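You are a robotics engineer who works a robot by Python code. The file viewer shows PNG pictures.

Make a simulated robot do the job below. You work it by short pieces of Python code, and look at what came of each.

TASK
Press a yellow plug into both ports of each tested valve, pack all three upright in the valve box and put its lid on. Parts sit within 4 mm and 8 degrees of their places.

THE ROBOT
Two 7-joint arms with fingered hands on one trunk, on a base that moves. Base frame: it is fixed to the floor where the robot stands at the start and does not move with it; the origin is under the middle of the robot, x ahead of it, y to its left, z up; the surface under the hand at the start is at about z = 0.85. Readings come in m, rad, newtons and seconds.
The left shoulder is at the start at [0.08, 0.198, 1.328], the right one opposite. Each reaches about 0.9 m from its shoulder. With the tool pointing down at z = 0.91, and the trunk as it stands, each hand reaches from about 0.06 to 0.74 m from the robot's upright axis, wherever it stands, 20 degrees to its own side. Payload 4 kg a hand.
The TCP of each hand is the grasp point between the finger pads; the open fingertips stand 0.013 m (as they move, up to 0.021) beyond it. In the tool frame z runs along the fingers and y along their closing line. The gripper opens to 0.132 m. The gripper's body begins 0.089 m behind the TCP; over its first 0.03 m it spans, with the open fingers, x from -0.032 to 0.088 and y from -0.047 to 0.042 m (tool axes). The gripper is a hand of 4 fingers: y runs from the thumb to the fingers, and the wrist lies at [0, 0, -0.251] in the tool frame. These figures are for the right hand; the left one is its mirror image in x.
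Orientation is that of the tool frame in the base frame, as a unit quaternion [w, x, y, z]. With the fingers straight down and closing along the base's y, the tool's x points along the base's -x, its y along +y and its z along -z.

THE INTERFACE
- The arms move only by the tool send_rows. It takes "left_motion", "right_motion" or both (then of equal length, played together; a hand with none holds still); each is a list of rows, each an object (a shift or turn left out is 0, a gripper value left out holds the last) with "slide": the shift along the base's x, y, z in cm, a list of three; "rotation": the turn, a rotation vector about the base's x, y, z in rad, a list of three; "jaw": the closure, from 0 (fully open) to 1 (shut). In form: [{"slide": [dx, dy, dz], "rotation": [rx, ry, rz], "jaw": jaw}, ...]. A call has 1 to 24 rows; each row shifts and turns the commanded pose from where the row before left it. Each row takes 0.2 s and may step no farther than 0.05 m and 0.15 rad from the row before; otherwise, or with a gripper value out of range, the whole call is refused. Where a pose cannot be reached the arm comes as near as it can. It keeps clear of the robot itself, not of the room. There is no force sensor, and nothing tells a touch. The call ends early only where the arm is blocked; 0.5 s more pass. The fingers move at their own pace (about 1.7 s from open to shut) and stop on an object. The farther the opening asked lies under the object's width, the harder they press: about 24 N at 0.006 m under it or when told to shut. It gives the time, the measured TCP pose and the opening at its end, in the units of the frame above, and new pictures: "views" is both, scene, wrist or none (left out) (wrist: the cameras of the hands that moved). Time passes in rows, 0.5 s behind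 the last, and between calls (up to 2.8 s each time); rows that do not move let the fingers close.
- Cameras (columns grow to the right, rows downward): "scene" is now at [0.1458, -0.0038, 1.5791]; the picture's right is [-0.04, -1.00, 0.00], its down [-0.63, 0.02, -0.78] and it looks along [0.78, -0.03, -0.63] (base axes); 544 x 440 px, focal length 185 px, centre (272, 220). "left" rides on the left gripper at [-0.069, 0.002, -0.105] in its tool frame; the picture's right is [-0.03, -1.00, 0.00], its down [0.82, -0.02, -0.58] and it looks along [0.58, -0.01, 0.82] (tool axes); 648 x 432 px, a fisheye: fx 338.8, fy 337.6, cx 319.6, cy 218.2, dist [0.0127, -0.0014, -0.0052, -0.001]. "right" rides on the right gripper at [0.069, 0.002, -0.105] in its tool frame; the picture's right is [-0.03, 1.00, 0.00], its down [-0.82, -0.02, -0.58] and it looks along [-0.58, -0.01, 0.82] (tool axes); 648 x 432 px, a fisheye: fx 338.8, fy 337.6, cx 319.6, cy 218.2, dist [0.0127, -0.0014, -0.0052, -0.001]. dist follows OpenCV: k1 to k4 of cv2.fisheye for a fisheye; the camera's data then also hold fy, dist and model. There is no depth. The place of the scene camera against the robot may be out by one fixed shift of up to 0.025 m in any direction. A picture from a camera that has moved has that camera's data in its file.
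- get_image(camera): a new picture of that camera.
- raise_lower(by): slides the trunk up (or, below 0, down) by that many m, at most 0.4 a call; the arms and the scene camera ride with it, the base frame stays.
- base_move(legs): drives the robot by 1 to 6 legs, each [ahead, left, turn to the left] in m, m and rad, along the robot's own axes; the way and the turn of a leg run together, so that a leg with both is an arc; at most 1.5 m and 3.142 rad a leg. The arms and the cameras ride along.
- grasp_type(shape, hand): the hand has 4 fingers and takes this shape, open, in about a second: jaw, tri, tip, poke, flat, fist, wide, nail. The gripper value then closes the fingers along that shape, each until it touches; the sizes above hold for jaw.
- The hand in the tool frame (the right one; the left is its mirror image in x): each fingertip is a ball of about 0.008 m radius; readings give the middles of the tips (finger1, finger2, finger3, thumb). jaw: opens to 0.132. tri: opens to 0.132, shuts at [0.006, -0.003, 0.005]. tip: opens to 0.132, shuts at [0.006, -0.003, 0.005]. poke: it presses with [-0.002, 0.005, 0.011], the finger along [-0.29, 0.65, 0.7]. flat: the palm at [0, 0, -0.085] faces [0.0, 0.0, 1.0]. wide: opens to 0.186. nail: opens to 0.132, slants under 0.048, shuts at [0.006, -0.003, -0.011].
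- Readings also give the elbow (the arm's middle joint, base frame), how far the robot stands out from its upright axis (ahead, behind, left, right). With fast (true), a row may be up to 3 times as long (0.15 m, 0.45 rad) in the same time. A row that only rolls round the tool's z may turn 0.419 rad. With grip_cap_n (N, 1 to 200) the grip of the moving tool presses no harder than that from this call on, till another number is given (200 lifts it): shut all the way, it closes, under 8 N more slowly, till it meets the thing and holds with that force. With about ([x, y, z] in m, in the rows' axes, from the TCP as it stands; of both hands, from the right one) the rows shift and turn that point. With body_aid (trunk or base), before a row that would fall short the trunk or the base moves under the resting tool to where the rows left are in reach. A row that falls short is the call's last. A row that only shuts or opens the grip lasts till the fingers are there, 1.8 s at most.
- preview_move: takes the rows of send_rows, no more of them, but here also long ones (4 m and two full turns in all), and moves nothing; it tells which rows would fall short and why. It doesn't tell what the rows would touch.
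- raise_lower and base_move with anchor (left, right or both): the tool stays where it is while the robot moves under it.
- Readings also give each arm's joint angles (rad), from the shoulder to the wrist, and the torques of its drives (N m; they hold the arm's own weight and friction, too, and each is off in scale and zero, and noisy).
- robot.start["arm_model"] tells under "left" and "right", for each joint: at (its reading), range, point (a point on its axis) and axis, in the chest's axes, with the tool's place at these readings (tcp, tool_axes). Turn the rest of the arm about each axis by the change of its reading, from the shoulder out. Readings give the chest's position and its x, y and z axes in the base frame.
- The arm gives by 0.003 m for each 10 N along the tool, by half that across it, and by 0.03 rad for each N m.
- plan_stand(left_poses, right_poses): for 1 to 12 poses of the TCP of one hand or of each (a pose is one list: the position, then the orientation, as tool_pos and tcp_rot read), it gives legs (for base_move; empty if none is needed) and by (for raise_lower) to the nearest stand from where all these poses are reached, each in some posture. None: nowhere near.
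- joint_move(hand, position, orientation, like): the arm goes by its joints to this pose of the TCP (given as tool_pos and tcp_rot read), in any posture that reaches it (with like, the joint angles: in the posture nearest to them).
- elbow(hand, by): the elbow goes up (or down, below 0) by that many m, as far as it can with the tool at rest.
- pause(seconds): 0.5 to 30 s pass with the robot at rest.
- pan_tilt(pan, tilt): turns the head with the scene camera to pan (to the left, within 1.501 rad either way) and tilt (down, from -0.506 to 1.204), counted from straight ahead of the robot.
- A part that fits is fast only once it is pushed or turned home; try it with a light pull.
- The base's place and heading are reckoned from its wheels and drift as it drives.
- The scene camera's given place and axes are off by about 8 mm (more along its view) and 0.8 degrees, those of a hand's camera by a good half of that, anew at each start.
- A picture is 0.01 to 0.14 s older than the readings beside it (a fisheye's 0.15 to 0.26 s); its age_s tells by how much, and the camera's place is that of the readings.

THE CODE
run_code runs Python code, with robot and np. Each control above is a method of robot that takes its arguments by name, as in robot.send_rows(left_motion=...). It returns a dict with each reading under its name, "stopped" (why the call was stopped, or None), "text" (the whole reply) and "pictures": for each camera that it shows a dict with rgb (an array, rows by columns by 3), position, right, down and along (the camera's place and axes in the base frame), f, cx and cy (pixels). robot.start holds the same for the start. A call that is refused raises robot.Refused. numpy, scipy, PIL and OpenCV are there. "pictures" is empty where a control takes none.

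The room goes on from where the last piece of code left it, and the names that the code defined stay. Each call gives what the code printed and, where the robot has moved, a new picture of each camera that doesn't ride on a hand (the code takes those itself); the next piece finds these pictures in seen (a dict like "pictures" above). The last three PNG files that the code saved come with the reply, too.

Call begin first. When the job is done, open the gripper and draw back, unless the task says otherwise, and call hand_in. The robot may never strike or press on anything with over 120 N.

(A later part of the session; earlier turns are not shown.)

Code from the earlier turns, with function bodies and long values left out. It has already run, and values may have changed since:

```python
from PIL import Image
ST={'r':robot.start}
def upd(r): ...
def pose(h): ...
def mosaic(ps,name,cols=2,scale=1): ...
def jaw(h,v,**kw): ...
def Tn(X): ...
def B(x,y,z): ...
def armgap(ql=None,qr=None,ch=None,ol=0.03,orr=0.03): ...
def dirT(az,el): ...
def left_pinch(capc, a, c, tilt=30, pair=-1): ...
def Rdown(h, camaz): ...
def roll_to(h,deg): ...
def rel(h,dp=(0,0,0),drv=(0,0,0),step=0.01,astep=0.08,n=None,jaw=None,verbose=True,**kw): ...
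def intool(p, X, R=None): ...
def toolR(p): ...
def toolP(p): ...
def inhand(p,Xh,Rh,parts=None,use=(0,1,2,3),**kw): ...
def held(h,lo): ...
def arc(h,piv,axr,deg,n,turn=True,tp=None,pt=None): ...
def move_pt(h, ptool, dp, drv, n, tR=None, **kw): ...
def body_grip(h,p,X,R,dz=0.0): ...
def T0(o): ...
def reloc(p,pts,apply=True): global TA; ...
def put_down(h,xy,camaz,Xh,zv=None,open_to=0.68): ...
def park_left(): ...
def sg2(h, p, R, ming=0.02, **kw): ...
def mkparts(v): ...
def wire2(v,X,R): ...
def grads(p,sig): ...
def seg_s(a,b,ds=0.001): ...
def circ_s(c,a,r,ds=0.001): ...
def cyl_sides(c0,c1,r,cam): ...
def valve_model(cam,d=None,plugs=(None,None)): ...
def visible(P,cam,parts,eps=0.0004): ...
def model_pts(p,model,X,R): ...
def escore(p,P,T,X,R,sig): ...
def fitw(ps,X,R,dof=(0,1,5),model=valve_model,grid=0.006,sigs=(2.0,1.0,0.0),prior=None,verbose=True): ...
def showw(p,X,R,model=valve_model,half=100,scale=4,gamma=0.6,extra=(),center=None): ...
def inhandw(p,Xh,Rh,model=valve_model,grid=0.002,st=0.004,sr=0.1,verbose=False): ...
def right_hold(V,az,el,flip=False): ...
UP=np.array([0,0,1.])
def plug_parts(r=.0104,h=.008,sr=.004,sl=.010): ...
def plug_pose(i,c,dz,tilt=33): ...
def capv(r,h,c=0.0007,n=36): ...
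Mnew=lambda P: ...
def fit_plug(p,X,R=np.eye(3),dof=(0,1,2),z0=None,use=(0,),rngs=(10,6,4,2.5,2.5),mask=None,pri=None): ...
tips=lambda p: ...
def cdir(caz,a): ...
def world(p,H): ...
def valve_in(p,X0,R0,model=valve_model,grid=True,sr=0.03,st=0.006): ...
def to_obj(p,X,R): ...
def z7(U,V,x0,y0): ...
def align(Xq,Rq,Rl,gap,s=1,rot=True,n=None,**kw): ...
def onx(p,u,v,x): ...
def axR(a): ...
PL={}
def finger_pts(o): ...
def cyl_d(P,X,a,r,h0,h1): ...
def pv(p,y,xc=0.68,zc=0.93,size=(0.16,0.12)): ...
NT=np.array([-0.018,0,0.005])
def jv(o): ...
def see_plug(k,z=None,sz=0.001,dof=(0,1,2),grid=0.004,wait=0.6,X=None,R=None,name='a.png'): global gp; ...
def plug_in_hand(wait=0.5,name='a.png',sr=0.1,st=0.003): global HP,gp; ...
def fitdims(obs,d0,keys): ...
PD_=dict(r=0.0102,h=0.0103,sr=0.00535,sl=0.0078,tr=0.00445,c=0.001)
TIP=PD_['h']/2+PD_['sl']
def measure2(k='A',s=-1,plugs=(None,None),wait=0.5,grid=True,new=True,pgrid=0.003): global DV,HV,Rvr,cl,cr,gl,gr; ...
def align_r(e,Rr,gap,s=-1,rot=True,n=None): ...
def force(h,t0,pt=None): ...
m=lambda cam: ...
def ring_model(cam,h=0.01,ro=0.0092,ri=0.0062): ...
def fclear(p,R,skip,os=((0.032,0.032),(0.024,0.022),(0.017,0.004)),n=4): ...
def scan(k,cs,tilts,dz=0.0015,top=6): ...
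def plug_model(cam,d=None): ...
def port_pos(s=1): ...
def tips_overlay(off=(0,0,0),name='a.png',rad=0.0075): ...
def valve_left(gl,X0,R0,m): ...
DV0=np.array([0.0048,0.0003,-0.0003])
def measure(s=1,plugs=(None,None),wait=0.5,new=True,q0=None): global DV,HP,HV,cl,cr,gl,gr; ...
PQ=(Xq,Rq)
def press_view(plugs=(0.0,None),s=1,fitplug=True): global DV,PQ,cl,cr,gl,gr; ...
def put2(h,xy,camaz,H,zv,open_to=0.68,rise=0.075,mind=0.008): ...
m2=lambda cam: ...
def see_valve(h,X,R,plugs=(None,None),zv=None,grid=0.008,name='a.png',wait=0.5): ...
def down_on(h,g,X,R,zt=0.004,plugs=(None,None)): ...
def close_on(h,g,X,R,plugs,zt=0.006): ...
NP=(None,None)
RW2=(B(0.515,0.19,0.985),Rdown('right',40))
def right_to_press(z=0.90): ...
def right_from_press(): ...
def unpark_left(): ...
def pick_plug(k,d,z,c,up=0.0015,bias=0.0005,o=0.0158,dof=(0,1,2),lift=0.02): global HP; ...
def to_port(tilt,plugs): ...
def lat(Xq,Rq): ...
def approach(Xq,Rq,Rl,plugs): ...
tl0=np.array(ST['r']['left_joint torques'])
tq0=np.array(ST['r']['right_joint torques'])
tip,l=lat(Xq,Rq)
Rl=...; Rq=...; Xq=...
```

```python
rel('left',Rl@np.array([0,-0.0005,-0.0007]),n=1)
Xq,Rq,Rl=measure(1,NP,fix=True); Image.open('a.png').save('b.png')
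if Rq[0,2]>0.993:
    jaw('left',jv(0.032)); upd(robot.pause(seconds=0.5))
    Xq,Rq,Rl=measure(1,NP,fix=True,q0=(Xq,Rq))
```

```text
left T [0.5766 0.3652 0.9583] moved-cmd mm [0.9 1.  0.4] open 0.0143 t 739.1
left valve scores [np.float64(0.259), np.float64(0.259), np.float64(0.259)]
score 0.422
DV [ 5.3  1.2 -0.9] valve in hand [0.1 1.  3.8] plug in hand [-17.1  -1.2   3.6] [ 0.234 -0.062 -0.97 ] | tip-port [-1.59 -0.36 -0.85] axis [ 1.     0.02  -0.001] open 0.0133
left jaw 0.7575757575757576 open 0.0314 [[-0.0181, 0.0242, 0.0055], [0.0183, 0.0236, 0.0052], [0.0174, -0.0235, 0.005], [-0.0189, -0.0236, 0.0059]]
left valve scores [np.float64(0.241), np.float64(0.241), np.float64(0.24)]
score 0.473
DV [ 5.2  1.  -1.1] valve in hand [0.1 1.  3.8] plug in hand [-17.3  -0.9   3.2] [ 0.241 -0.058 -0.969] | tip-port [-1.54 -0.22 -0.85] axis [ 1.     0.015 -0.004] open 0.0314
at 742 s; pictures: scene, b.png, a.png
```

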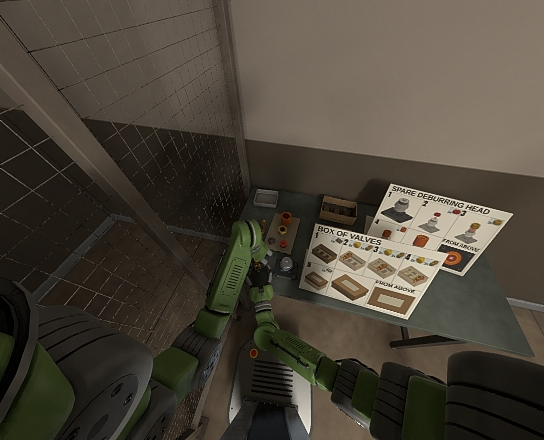

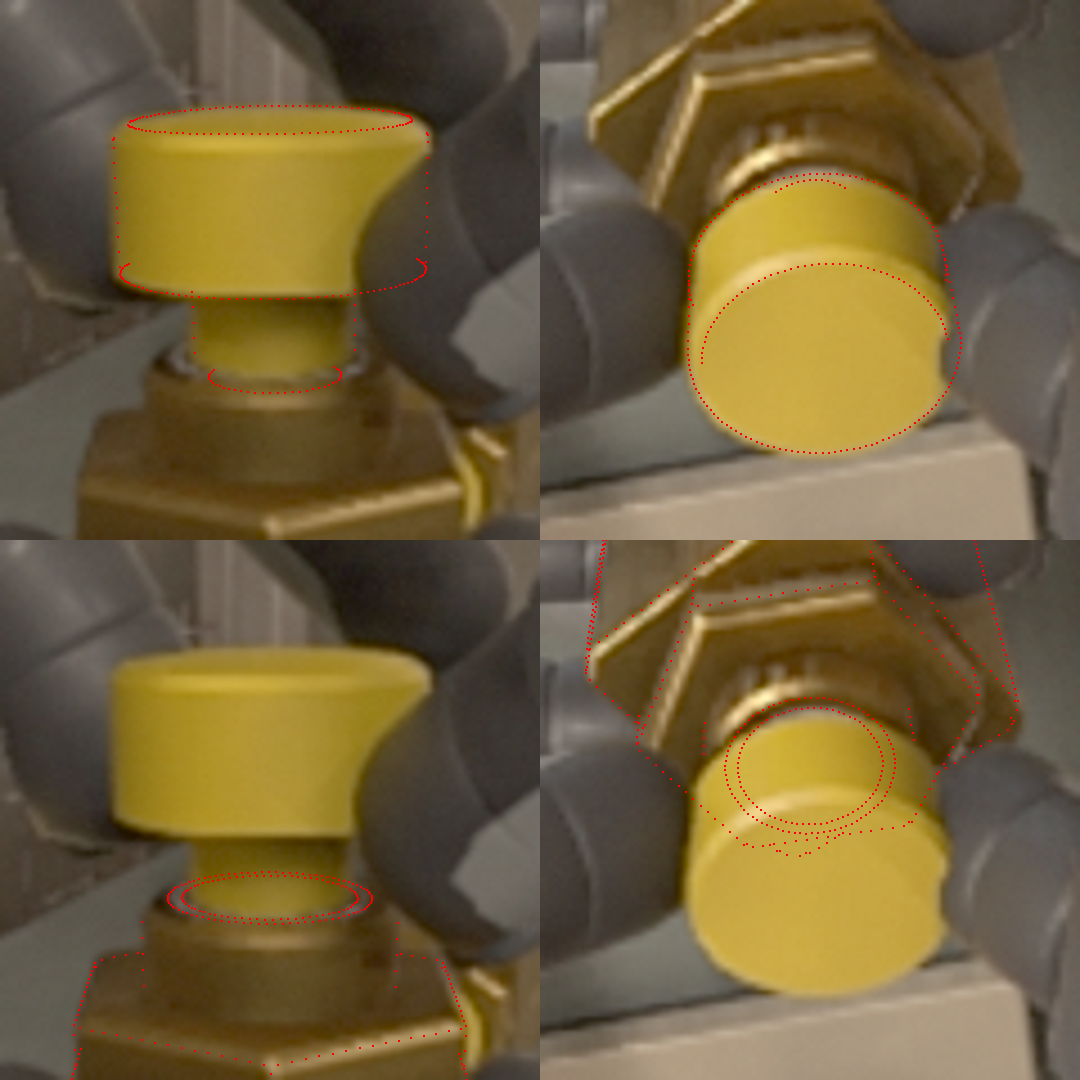

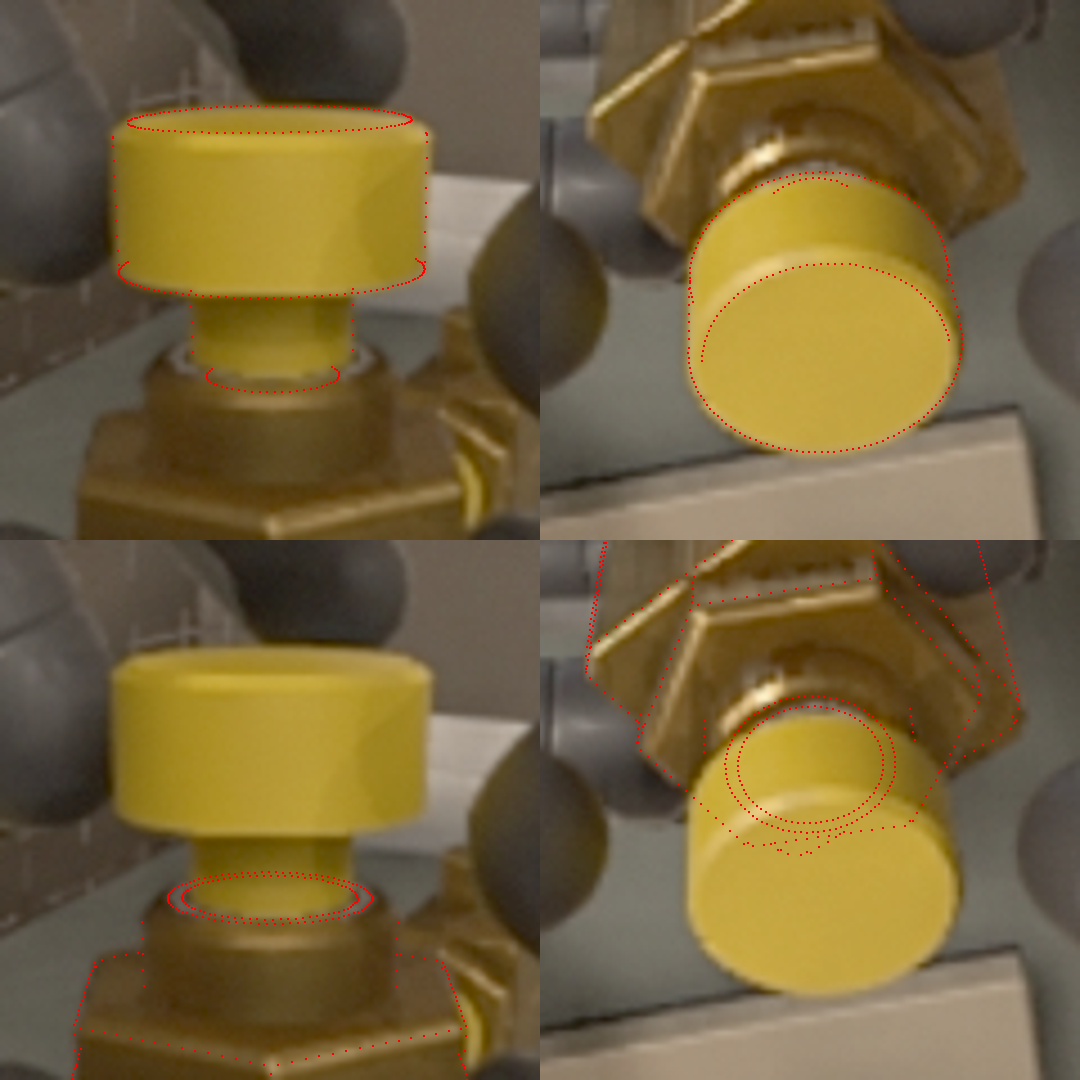

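```python
def press_prepare(Xq,Rq,plugs):
    global PQ,tl0,tq0
    PQ=(np.array([Xq[0],Xq[1]-(Xq-Rq[:,2]*TIP)[1],Xq[2]-(Xq-Rq[:,2]*TIP)[2]]),Rq)
    rel('left',[0,0,0.027],step=0.007)
    jaw('left',1.0,grip_cap_n=20)
    p0,R0=pose('left'); r=sg2('left',*left_pinch(p0+R0@NT,UP,dirT(165,0),10),step=0.01,astep=0.08,ming=0.008)
    e,Rl=press_view(plugs)
    rel('left',Rl@(np.array([0.0115,0,0])-e),n=3); e,Rl=press_view(plugs)
    for i in range(2):
        if np.hypot(e[1],e[2])>0.0009:
            rel('left',Rl@(np.array([0,-e[1],-e[2]]))*0.8,n=1); e,Rl=press_view(plugs)
    tl0=np.array(ST['r']['left_joint torques']); tq0=np.array(ST['r']['right_joint torques'])
    return e,Rl
e,Rl=press_prepare(Xq,Rq,NP)
```

```text
left T [0.5761 0.3662 0.9862] moved-cmd mm [-0.3  1.2  0.8] open 0.0314 t 743.0
left jaw 1.0 open 0.0001 [[-0.0179, 0.0072, 0.0082], [0.0176, 0.0087, 0.0059], [0.0176, -0.0064, 0.0059], [-0.0177, -0.0062, 0.007]]
left at [0.6584 0.1791 0.9834] err mm [-0.398   0.3144 -1.7603] ang 0.4 open 0.0001 t 746.5
left {'head': (0.077, 'finger')}
left valve scores [np.float64(0.306), np.float64(0.306), np.float64(0.306)]
DV [5.1 0.4 0.9] tips-top [17.6  1.1 -0.3] gap mm 6.5 axis [ 1.     0.003 -0.015] F [-1.8  0.8  0.2]
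left T [0.5778 0.3659 0.9775] moved-cmd mm [1.5 0.1 0.1] open 0.0001 t 747.9
left valve scores [np.float64(0.313), np.float64(0.313), np.float64(0.313)]
DV [3.8 0.8 0.1] tips-top [11.1 -0.1 -0.6] gap mm 6.46 axis [ 1.    -0.002 -0.013] F [-1.   0.3 -0.2]
at 748 s; pictures: scene, a.png
```

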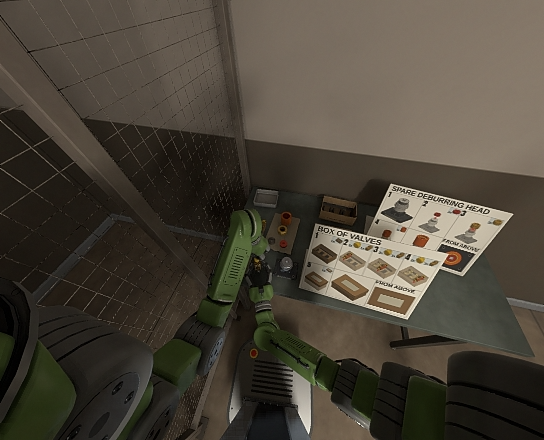

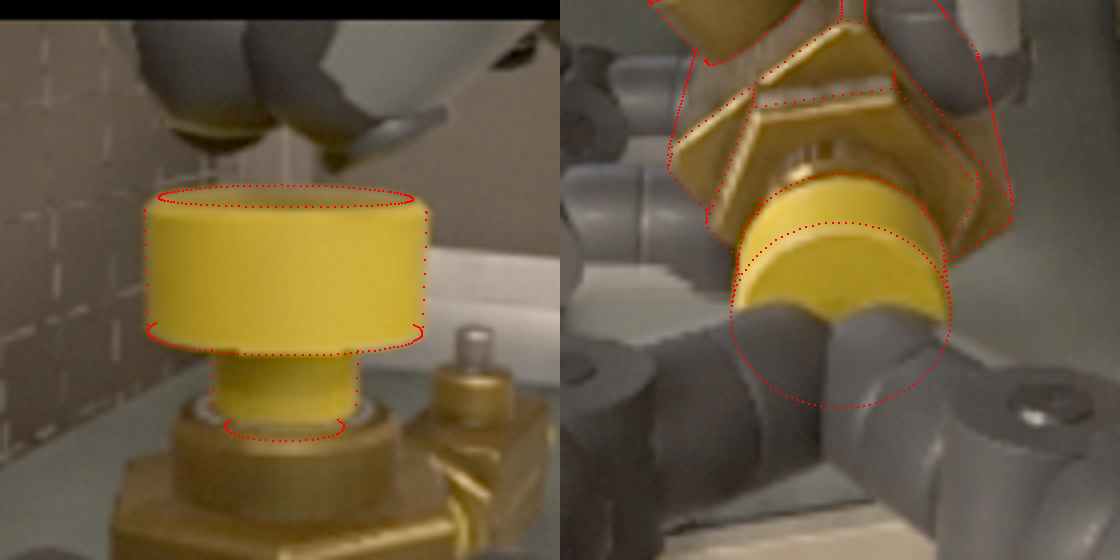

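```python
def press_down(e,Rl,plugs,fmax=17,first=0.0045):
    step=first; ims=[]
    for i in range(9):
        a=PQ[1][:,2]; gap=PQ[0][0]-0.037-PD_['h']/2
        side=-np.array([0,a[1],a[2]])*0.008*(gap>0.0003)
        rel('left',Rl@(np.array([-step,0,0])+side),n=3,verbose=False); e,Rl=press_view(plugs); step=0.003
        ims.append(np.array(Image.open('a.png'))[:,:560]); F=force('left',tl0); gap=PQ[0][0]-0.037-PD_['h']/2
        if PQ[1][0,2]<0.982: print('LEANS'); break
        if F[2]>fmax: break
    mosaic(ims,'b.png',3,0.7); return e,Rl
e,Rl=press_down(e,Rl,NP)
```

```text
left valve scores [np.float64(0.292), np.float64(0.292), np.float64(0.292)]
DV [5.  1.8 0.3] tips-top [9.9 0.4 0.5] gap mm 5.54 axis [ 0.999 -0.014  0.031] F [-0.4 -0.2  2.2]
left valve scores [np.float64(0.279), np.float64(0.278), np.float64(0.278)]
DV [ 5.1 -0.5 -2.9] tips-top [10.7  0.1  0.4] gap mm 4.89 axis [0.988 0.018 0.155] F [-2.2 -0.1  4.9]
left valve scores [np.float64(0.287), np.float64(0.287), np.float64(0.287)]
DV [ 4.1  0.4 -2.2] tips-top [10.5 -0.   0.1] gap mm 3.57 axis [0.991 0.014 0.135] F [-3.1 -0.2  7.6]
left valve scores [np.float64(0.294), np.float64(0.294), np.float64(0.294)]
DV [ 4.9  1.8 -1.9] tips-top [10.3 -0.4 -1.2] gap mm -0.13 axis [ 0.998 -0.011  0.068] F [-1.5 -0.8  6. ]
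left valve scores [np.float64(0.307), np.float64(0.307), np.float64(0.307)]
DV [5.6 1.3 0.6] tips-top [ 8.5 -0.8 -1.4] gap mm -0.29 axis [ 0.998 -0.009  0.068] F [-1.7 -1.  10. ]
left valve scores [np.float64(0.308), np.float64(0.308), np.float64(0.308)]
DV [4.4 1.4 0.7] tips-top [ 7.4 -1.1 -1.8] gap mm -0.5 axis [ 0.999 -0.004  0.044] F [-3.9 -0.2 14.6]
left valve scores [np.float64(0.311), np.float64(0.311), np.float64(0.311)]
DV [ 3.2  2.3 -0.5] tips-top [ 6.8 -1.5 -2.3] gap mm -0.53 axis [ 0.999 -0.006  0.046] F [-3.7 -0.6 17.1]
at 757 s; pictures: scene, a.png, b.png
```

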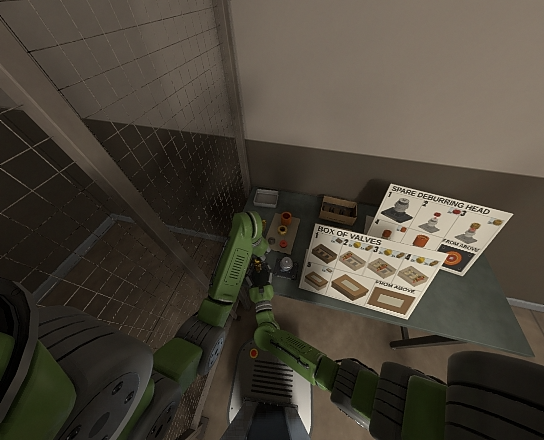

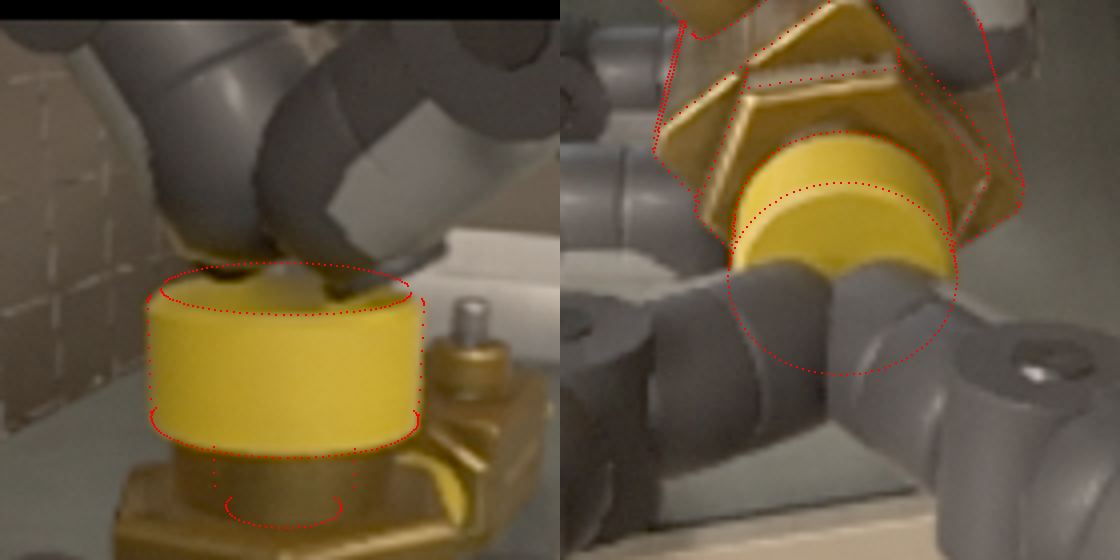

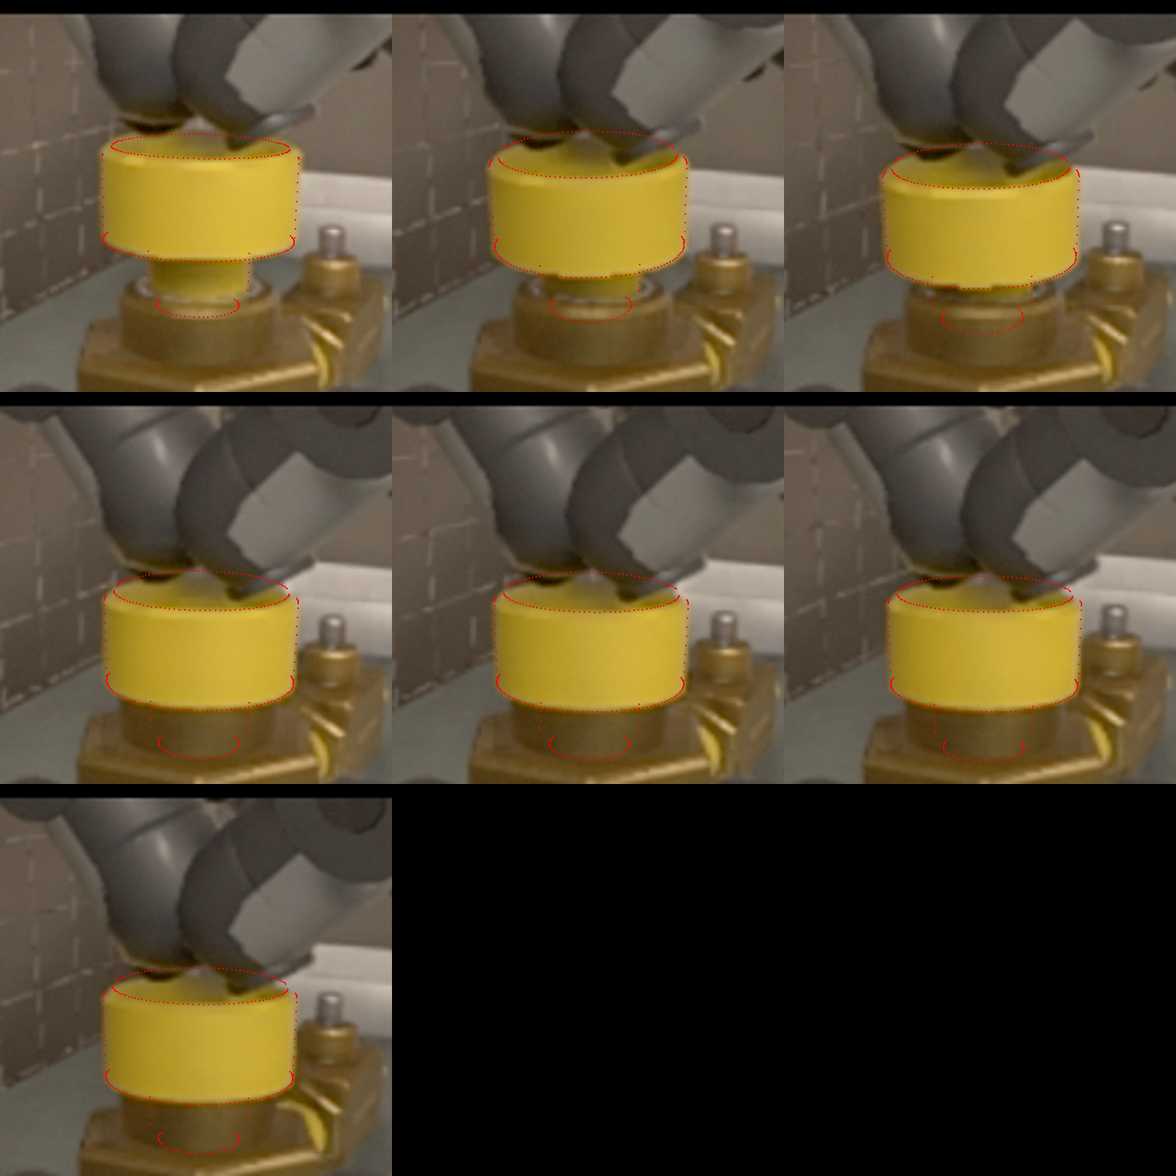

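```python
rel('left',[0,0,0.014],n=5); rel('left',[0,0,0.028],n=4)
jaw('left',jv(0.032),grip_cap_n=6)
e,Rl=press_view(NP)
r=sg2('left',*left_pinch(B(0.60,0.44,1.02),UP,dirT(170,0),5),step=0.02,ming=0.012)
if r is not None:
    park_left(); r=right_from_press()
    if r is not None: r=sg2('right',B(0.56,0.35,0.985),Rdown('right',15),step=0.012,ming=0.015)
    if r is not None: r=sg2('right',*RW2,step=0.012,ming=0.015); held('right',0.02)
X3,R3=PL['3']
for c in (121,126,131,136):
  for tilt in (5,10,15):
    for up in (0,0.002):
        p,R=left_pinch(X3+[0,0,up],UP,dirT(c,0),tilt); print(c,tilt,up,fclear(p,R,'3',os=((0.030,0.030),(0.024,0.022),(0.017,0.004)),n=3))
```

```text
left T [0.579  0.3652 0.9695] moved-cmd mm [-0.8  0.  -7.1] open 0.0001 t 758.7
left T [0.5784 0.3657 0.9977] moved-cmd mm [-0.4  0.7  0.2] open 0.0001 t 759.9
left jaw 0.7575757575757576 open 0.0309 [[-0.0188, 0.0233, 0.0051], [0.0188, 0.0228, 0.0048], [0.0179, -0.023, 0.0045], [-0.019, -0.024, 0.005]]
left valve scores [np.float64(0.382), np.float64(0.382), np.float64(0.382)]
DV [ 5.2  1.6 -0.8] tips-top [39.1 -0.6 -0.9] gap mm -0.48 axis [ 1.    -0.008  0.016] F [-0.7  0.3  0.3]
left at [0.7203 0.2346 1.0239] err mm [ 1.9184  0.5609 -2.6498] ang 0.26 open 0.0314 t 762.9
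left {}
left at [0.7052 0.2493 1.1217] err mm [-0.6516 -2.342   1.7   ] ang 0.45 open 0.0314 t 764.4
left {'fence': (0.078, 'wrist')}
left at [0.787  0.2402 1.301 ] err mm [1.8291 2.9954 1.    ] ang 0.44 open 0.0314 t 765.9
left {'fence': (0.071, 'wrist')}
right T [0.5521 0.3693 0.9494] moved-cmd mm [ 0.1  2.1 -0.6] open 0.0243 t 767.3
right at [0.65   0.1768 0.9671] err mm [-2.1746  1.3644  0.2895] ang 0.43 open 0.0243 t 769.1
right {'head': (0.036, 'finger')}
right at [0.6552 0.1731 0.9687] err mm [ 1.7642 -2.3267  0.4757] ang 0.19 open 0.0243 t 771.0
right {'head': (0.047, 'finger')}
right at [0.6559 0.1779 0.9634] err mm [ 0.327   1.7169 -0.3741] ang 0.61 open 0.0243 t 772.9
right {'head': (0.059, 'finger')}
right at [0.6348 0.1668 0.9848] err mm [-2.9183 -1.4282 -0.2   ] ang 0.57 open 0.0243 t 774.0
right {'head': (0.06, 'finger')}
right at [0.549  0.0296 0.9856] err mm [2.1683 0.5286 0.6   ] ang 0.22 open 0.0243 t 777.3
right {'sheet1': (0.019, 'finger'), 'head': (0.057, 'finger')}
121 5 0 {'ring': 0.2, 'board': 2.8, 'table': 8.8}
121 5 0.002 {'ring': 1.6, 'board': 4.8, 'table': 10.8}
121 10 0 {'ring': 2.2, 'board': 2.8, 'table': 8.8}
121 10 0.002 {'ring': 3.9, 'board': 4.8, 'table': 10.8}
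121 15 0 {'board': 2.8, 'ring': 4.2, 'table': 8.8}
121 15 0.002 {'ring': 4.7, 'board': 4.8, 'table': 10.8}
126 5 0 {'ring': 0.3, 'board': 2.8, 'table': 8.8}
126 5 0.002 {'ring': 1.7, 'board': 4.8, 'table': 10.8}
126 10 0 {'ring': 2.6, 'board': 2.8, 'table': 8.8}
126 10 0.002 {'ring': 3.4, 'board': 4.8, 'table': 10.8}
126 15 0 {'board': 2.8, 'ring': 2.8, 'table': 8.8}
126 15 0.002 {'ring': 3.4, 'board': 4.8, 'table': 10.8}
131 5 0 {'ring': 0.7, 'board': 2.8, 'table': 8.8}
131 5 0.002 {'ring': 1.8, 'board': 4.8, 'table': 10.8}
131 10 0 {'ring': 1.1, 'board': 2.8, 'table': 8.8}
131 10 0.002 {'ring': 1.8, 'board': 4.8, 'table': 10.8}
131 15 0 {'ring': 1.1, 'board': 2.8, 'table': 8.8}
131 15 0.002 {'ring': 1.8, 'board': 4.8, 'table': 10.8}
136 5 0 {'ring': -0.5, 'board': 2.8, 'table': 8.8}
136 5 0.002 {'ring': 0.2, 'board': 4.8, 'table': 10.8}
136 10 0 {'ring': -0.5, 'board': 2.8, 'table': 8.8}
136 10 0.002 {'ring': 0.2, 'board': 4.8, 'table': 10.8}
136 15 0 {'ring': -0.5, 'board': 2.8, 'table': 8.8}
136 15 0.002 {'ring': 0.2, 'board': 4.8, 'table': 10.8}
at 777 s; pictures: scene, a.png
```

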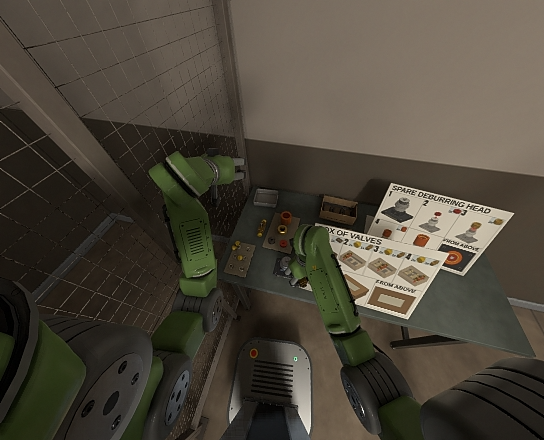

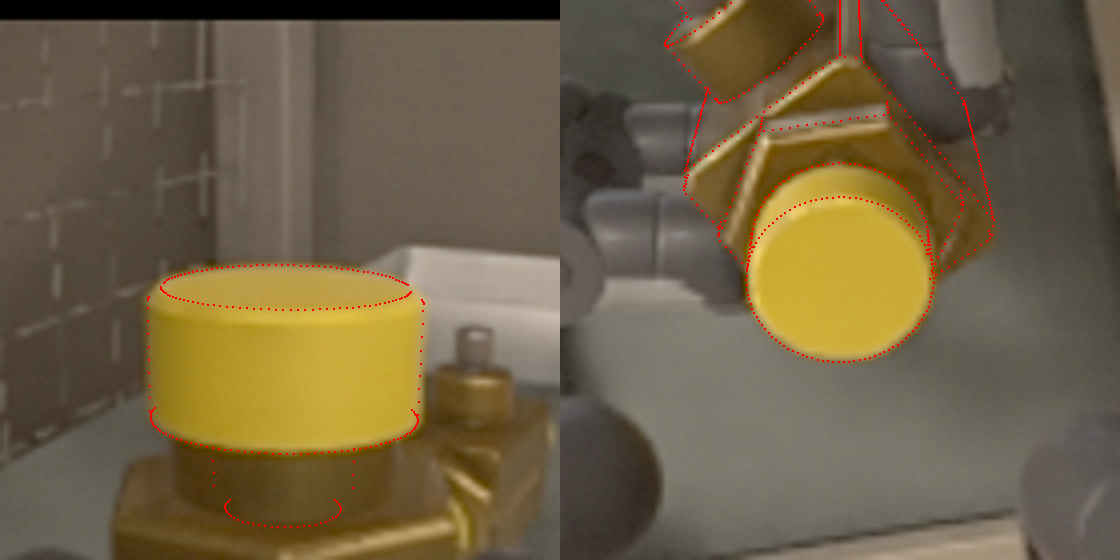

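```python
r=unpark_left()
jaw('left',jv(0.030),grip_cap_n=6)
if r is not None: r=sg2('left',*left_pinch(PL['3'][0]+[0,0,0.035],UP,dirT(131,0),10),step=0.015,ming=0.012)
d=see_plug('3',0.869,name='b.png',dof=range(6))
rel('left',d+[0,0,0.015],step=0.006)
d=see_plug('3',0.869,grid=0.002,dof=range(6))
```

```text
left at [0.7251 0.2454 1.1003] err mm [ 0.1679 -0.2476  0.3   ] ang 0.44 open 0.0314 t 779.3
left {'fence': (0.078, 'wrist')}
left at [0.7323 0.2484 0.9846] err mm [-0.8545 -0.3998 -1.9498] ang 0.46 open 0.0314 t 780.9
left {'fence': (0.068, 'wrist')}
left jaw 0.7727272727272727 open 0.0303 [[-0.0173, 0.0227, 0.0051], [0.0183, 0.0238, 0.0049], [0.0173, -0.0229, 0.0054], [-0.0193, -0.0228, 0.0051]]
left at [0.6972 0.2536 0.9143] err mm [-1.1806  1.0289  2.9374] ang 0.33 open 0.0299 t 783.0
left {'fence': (0.049, 'wrist')}
score 0.48
3 T [0.5815 0.4609 0.87  ] plug-tip mm: camside -1.2 closing -0.6 up -33.9 in tool [-22.8  -0.6  38.6] axis [-0.508  0.533  0.677]
left T [0.5934 0.4484 0.8939] moved-cmd mm [ 0.6 -0.8 -1.6] open 0.0299 t 784.7
score 0.453
3 T [0.5802 0.4614 0.8704] plug-tip mm: camside 0.5 closing 0.5 up -14.5 in tool [-21.1   0.5  19.2] axis [-0.503  0.514  0.695]
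at 785 s; pictures: scene, b.png, a.png
```

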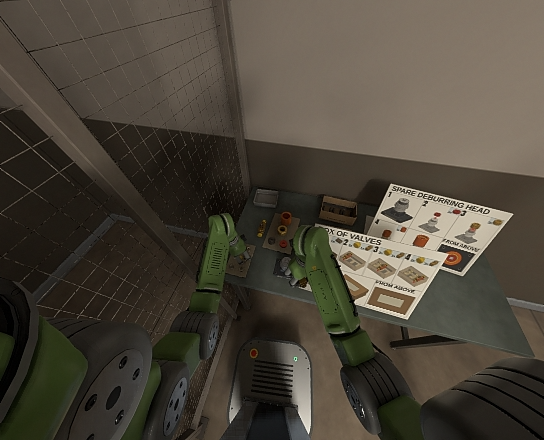

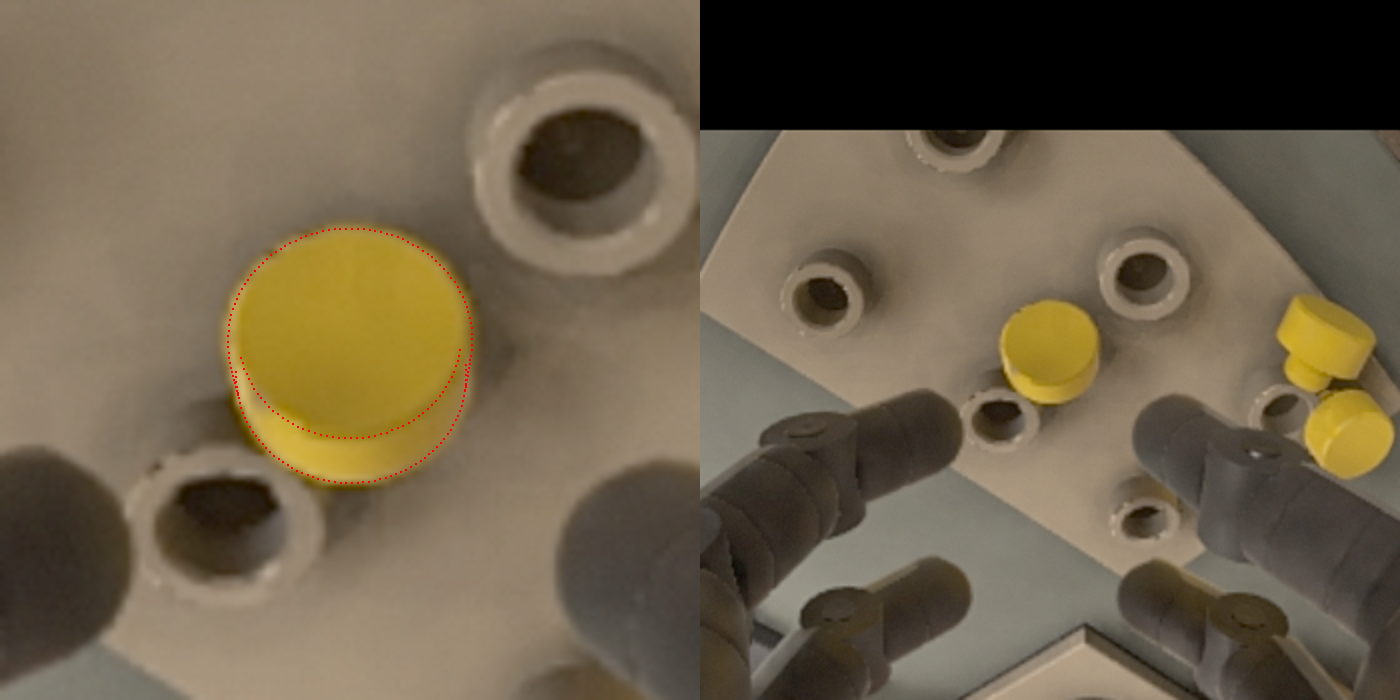

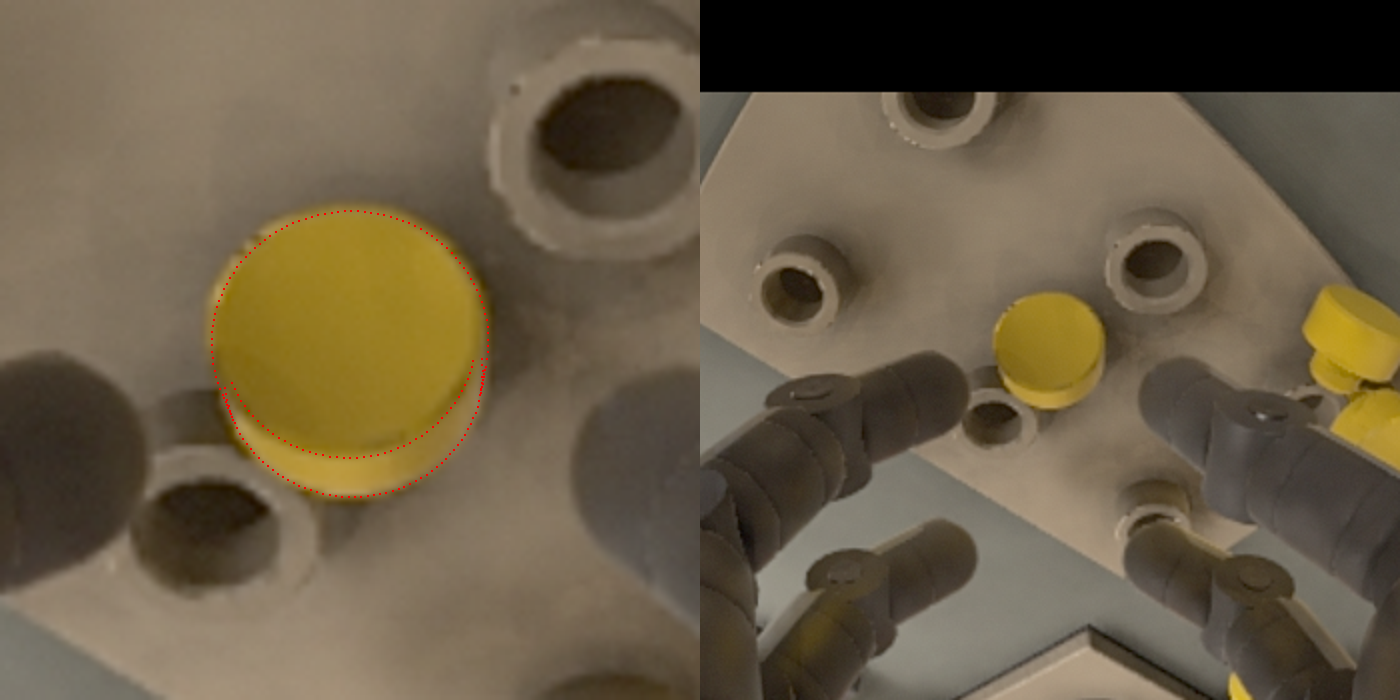

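```python
X,R=pick_plug('3',d,0.8705,131,up=0.0008,bias=0.0003,o=0.0165,dof=range(6))
```

```text
left T [0.5922 0.4487 0.8798] moved-cmd mm [-0.3 -0.  -0.5] open 0.0299 t 786.4
score 0.479
3 T [0.5807 0.4615 0.8716] plug-tip mm: camside 0.7 closing 0.0 up -0.3 in tool [-18.7   0.    5.2] axis [-0.561  0.548  0.62 ]
left jaw 0.875 open 0.0184 [[-0.0176, 0.0164, 0.0041], [0.0184, 0.0093, 0.0015], [0.018, -0.0073, 0.0018], [-0.0188, -0.0164, 0.0049]]
left T [0.592  0.4494 0.887 ] moved-cmd mm [0.2 0.9 1. ] open 0.0178 t 790.2
left T [0.5914 0.4501 0.9058] moved-cmd mm [-0.4  0.8 -1.2] open 0.0182 t 791.3
score 0.368
in hand [-18.5   0.2   5.2] [-0.607 -0.006 -0.795] world axis [-0.484  0.558  0.674] T [0.5807 0.4621 0.8972] tips [[-0.0182, 0.0172, 0.0052], [-0.0188, -0.0164, 0.0049]] open 0.0169
at 792 s; pictures: scene, b.png, a.png
```

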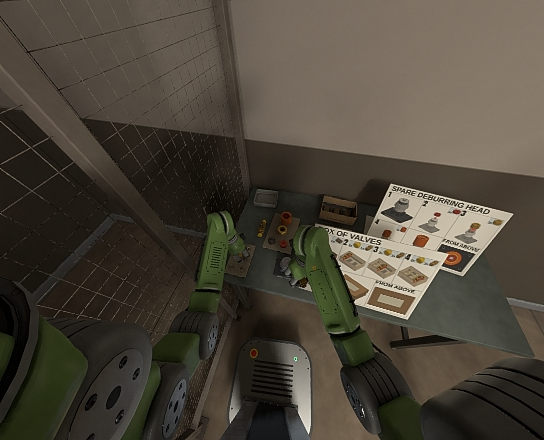

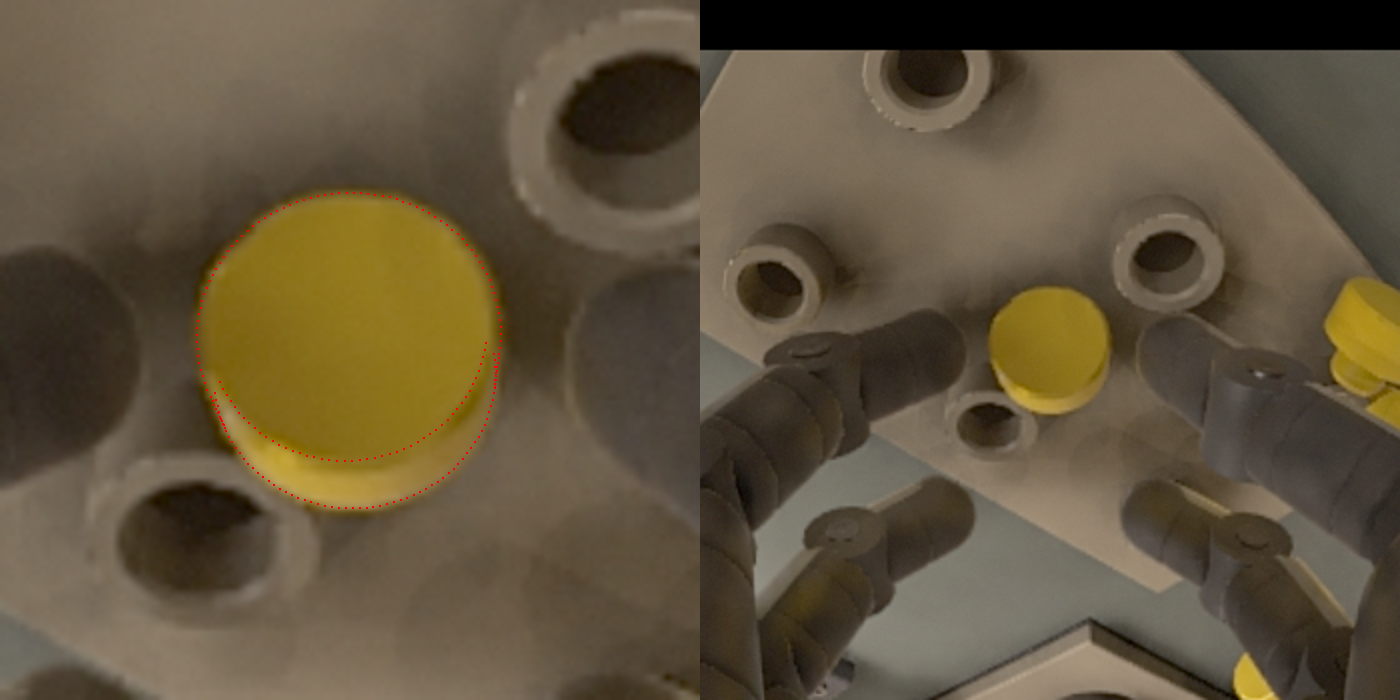

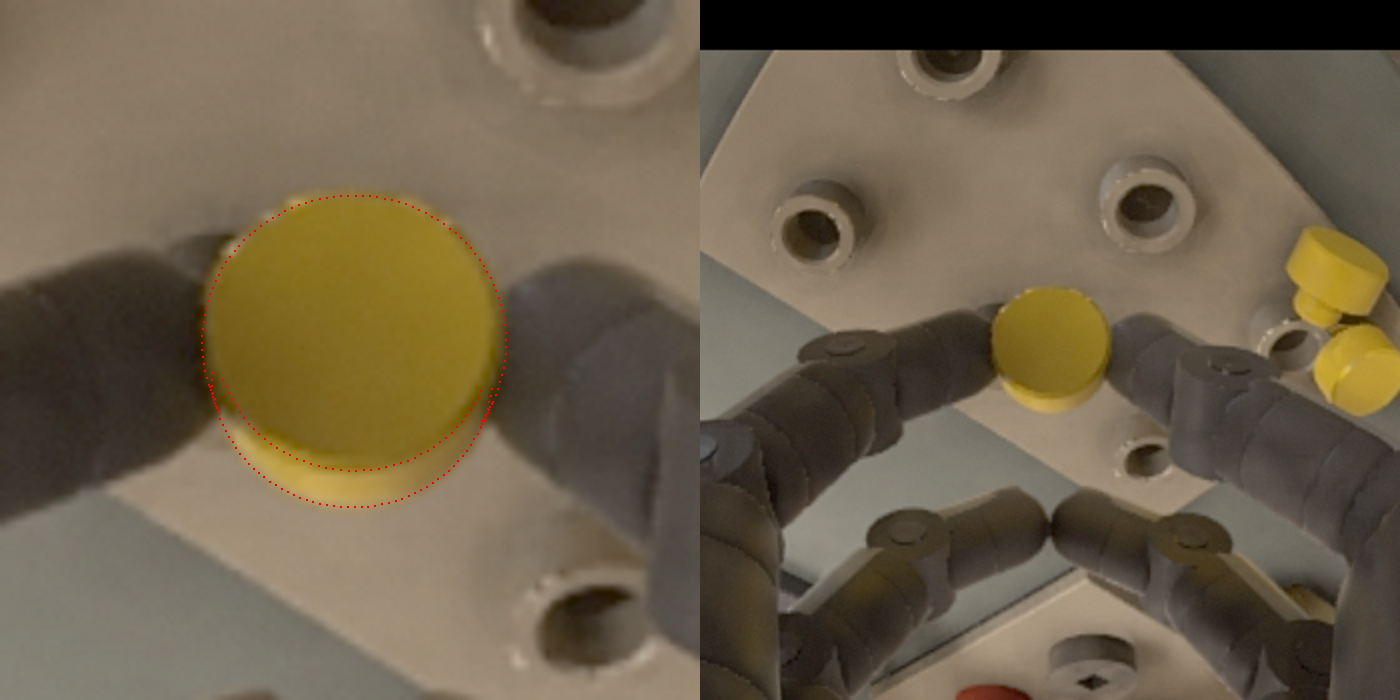

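```python
del PL['3']
r=sg2('left',*left_pinch(B(0.575,0.42,0.897),UP,dirT(165,0),15),step=0.012,astep=0.1,ming=0.012)
if r is not None: r=sg2('left',*left_pinch(B(0.572,0.368,0.885),UP,dirT(192,0),32),step=0.012,astep=0.1,ming=0.012)
if r is not None: r=sg2('left',*left_pinch(B(0.572,0.368,0.872),UP,dirT(195,0),50),step=0.008,astep=0.08,ming=0.012,mind=0.005)
X,R=plug_in_hand(); print(Tn(toolP(gp)+toolR(gp)@NT),ST['r']['left_joint angles'])
```

```text
left at [0.6856 0.2214 0.9052] err mm [-0.9905 -0.4817 -1.2884] ang 0.3 open 0.0158 t 793.5
left {}
left at [0.6671 0.1787 0.9008] err mm [-0.0201 -1.9079  2.0212] ang 0.69 open 0.0162 t 795.2
left {'head': (0.037, 'finger')}
left at [0.6619 0.182  0.8894] err mm [-0.3946  0.5256  0.3973] ang 0.5 open 0.0177 t 796.5
left {'head': (0.038, 'finger'), 'table': (0.039, 'cam')}
score 0.458
in hand [-19.1   0.2   5. ] [-0.577  0.01  -0.816] world axis [-0.958 -0.273  0.088] T [0.5712 0.3695 0.8703] tips [[-0.0175, 0.0169, 0.0056], [-0.0185, -0.0159, 0.0051]] open 0.0152
[0.5718 0.3699 0.8711] [-0.541, -0.461, 0.216, 1.754, 2.21, 1.025, 2.22]
at 797 s; pictures: scene, a.png
```

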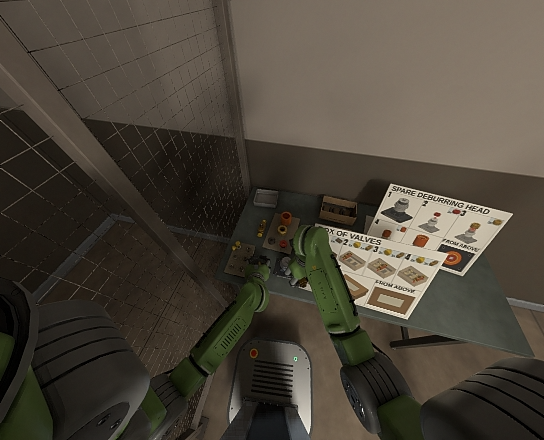

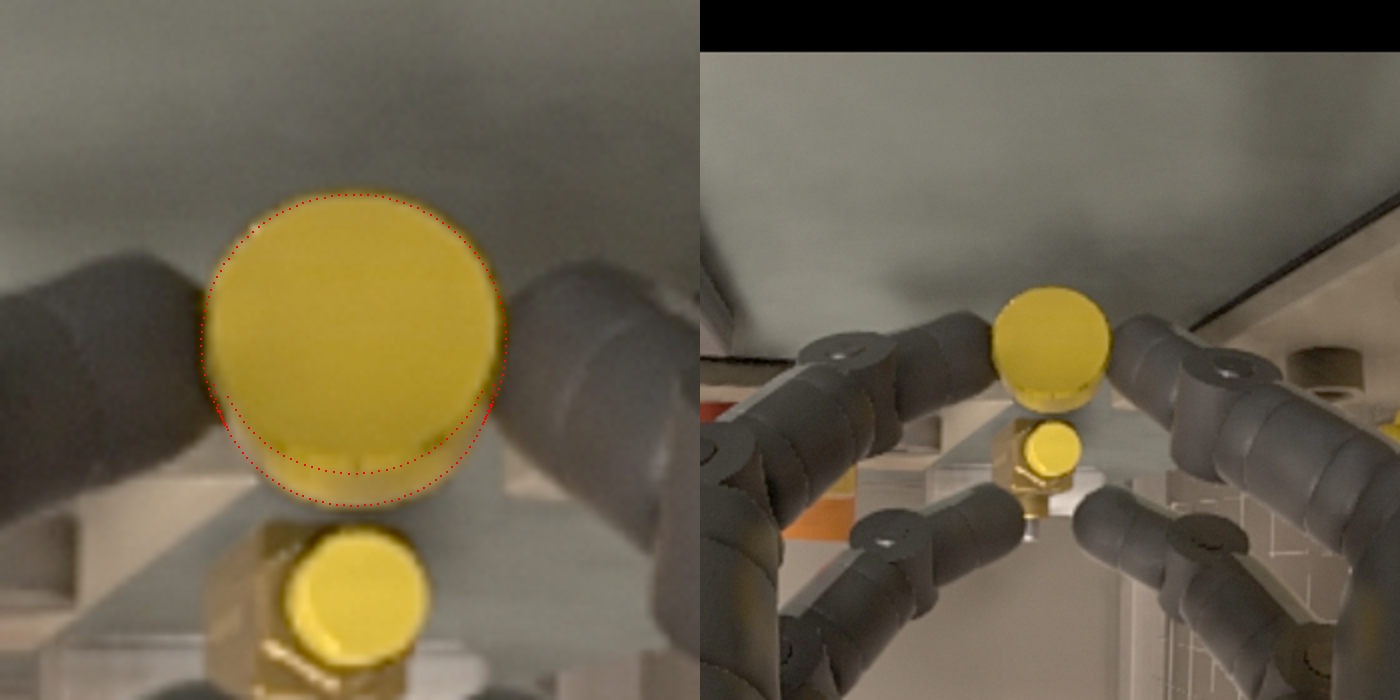

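```python
def lower_tips(z):
    zt=np.mean([(pose('left')[0]+pose('left')[1]@NT)[2]]); rel('left',[0,0,z-zt],step=0.003); print('tip z',(pose('left')[0]+pose('left')[1]@NT)[2])
lower_tips(0.8620)
X,R=plug_in_hand(name='b.png')
jaw('left',jv(0.032)); upd(robot.pause(seconds=0.7))
PL['3']=(X,R); d=see_plug('3',0.8625,grid=0.003,dof=range(6),name='c.png')
p0,R0=pose('left'); t=p0+R0@NT
r=sg2('left',*left_pinch(t+[0,0,0.006],UP,dirT(195,0),3),step=0.008,astep=0.09,ming=0.012,mind=0.005)
d=see_plug('3',0.8625,grid=0.004,dof=range(6))
```

```text
left T [0.5798 0.3722 0.8802] moved-cmd mm [1.4 1.3 1.2] open 0.016 t 798.3
tip z 0.8632457813684472
score 0.495
in hand [-19.2   0.3   4.2] [-0.546 -0.005 -0.838] world axis [-0.958 -0.259  0.127] T [0.5704 0.3688 0.8622] tips [[-0.0183, 0.0169, 0.0056], [-0.018, -0.0173, 0.0051]] open 0.017
left jaw 0.7575757575757576 open 0.0309 [[-0.0179, 0.0244, 0.0055], [0.0178, 0.0226, 0.0052], [0.0179, -0.0229, 0.0047], [-0.0174, -0.024, 0.005]]
score 0.49
3 T [0.5694 0.3685 0.8623] plug-tip mm: camside 2.4 closing 0.4 up 0.1 in tool [-19.5   0.4   3.1] axis [-0.952 -0.276  0.134]
left at [0.6721 0.1841 0.8735] err mm [-0.8594  0.8114 -1.381 ] ang 0.26 open 0.0309 t 803.9
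left {'head': (0.038, 'finger')}
score 0.453
3 T [0.5717 0.3687 0.8611] plug-tip mm: camside 0.0 closing 0.9 up -5.9 in tool [-18.4   0.9  10.9] axis [-0.947 -0.304  0.108]
at 805 s; pictures: scene, b.png, c.png, a.png
```

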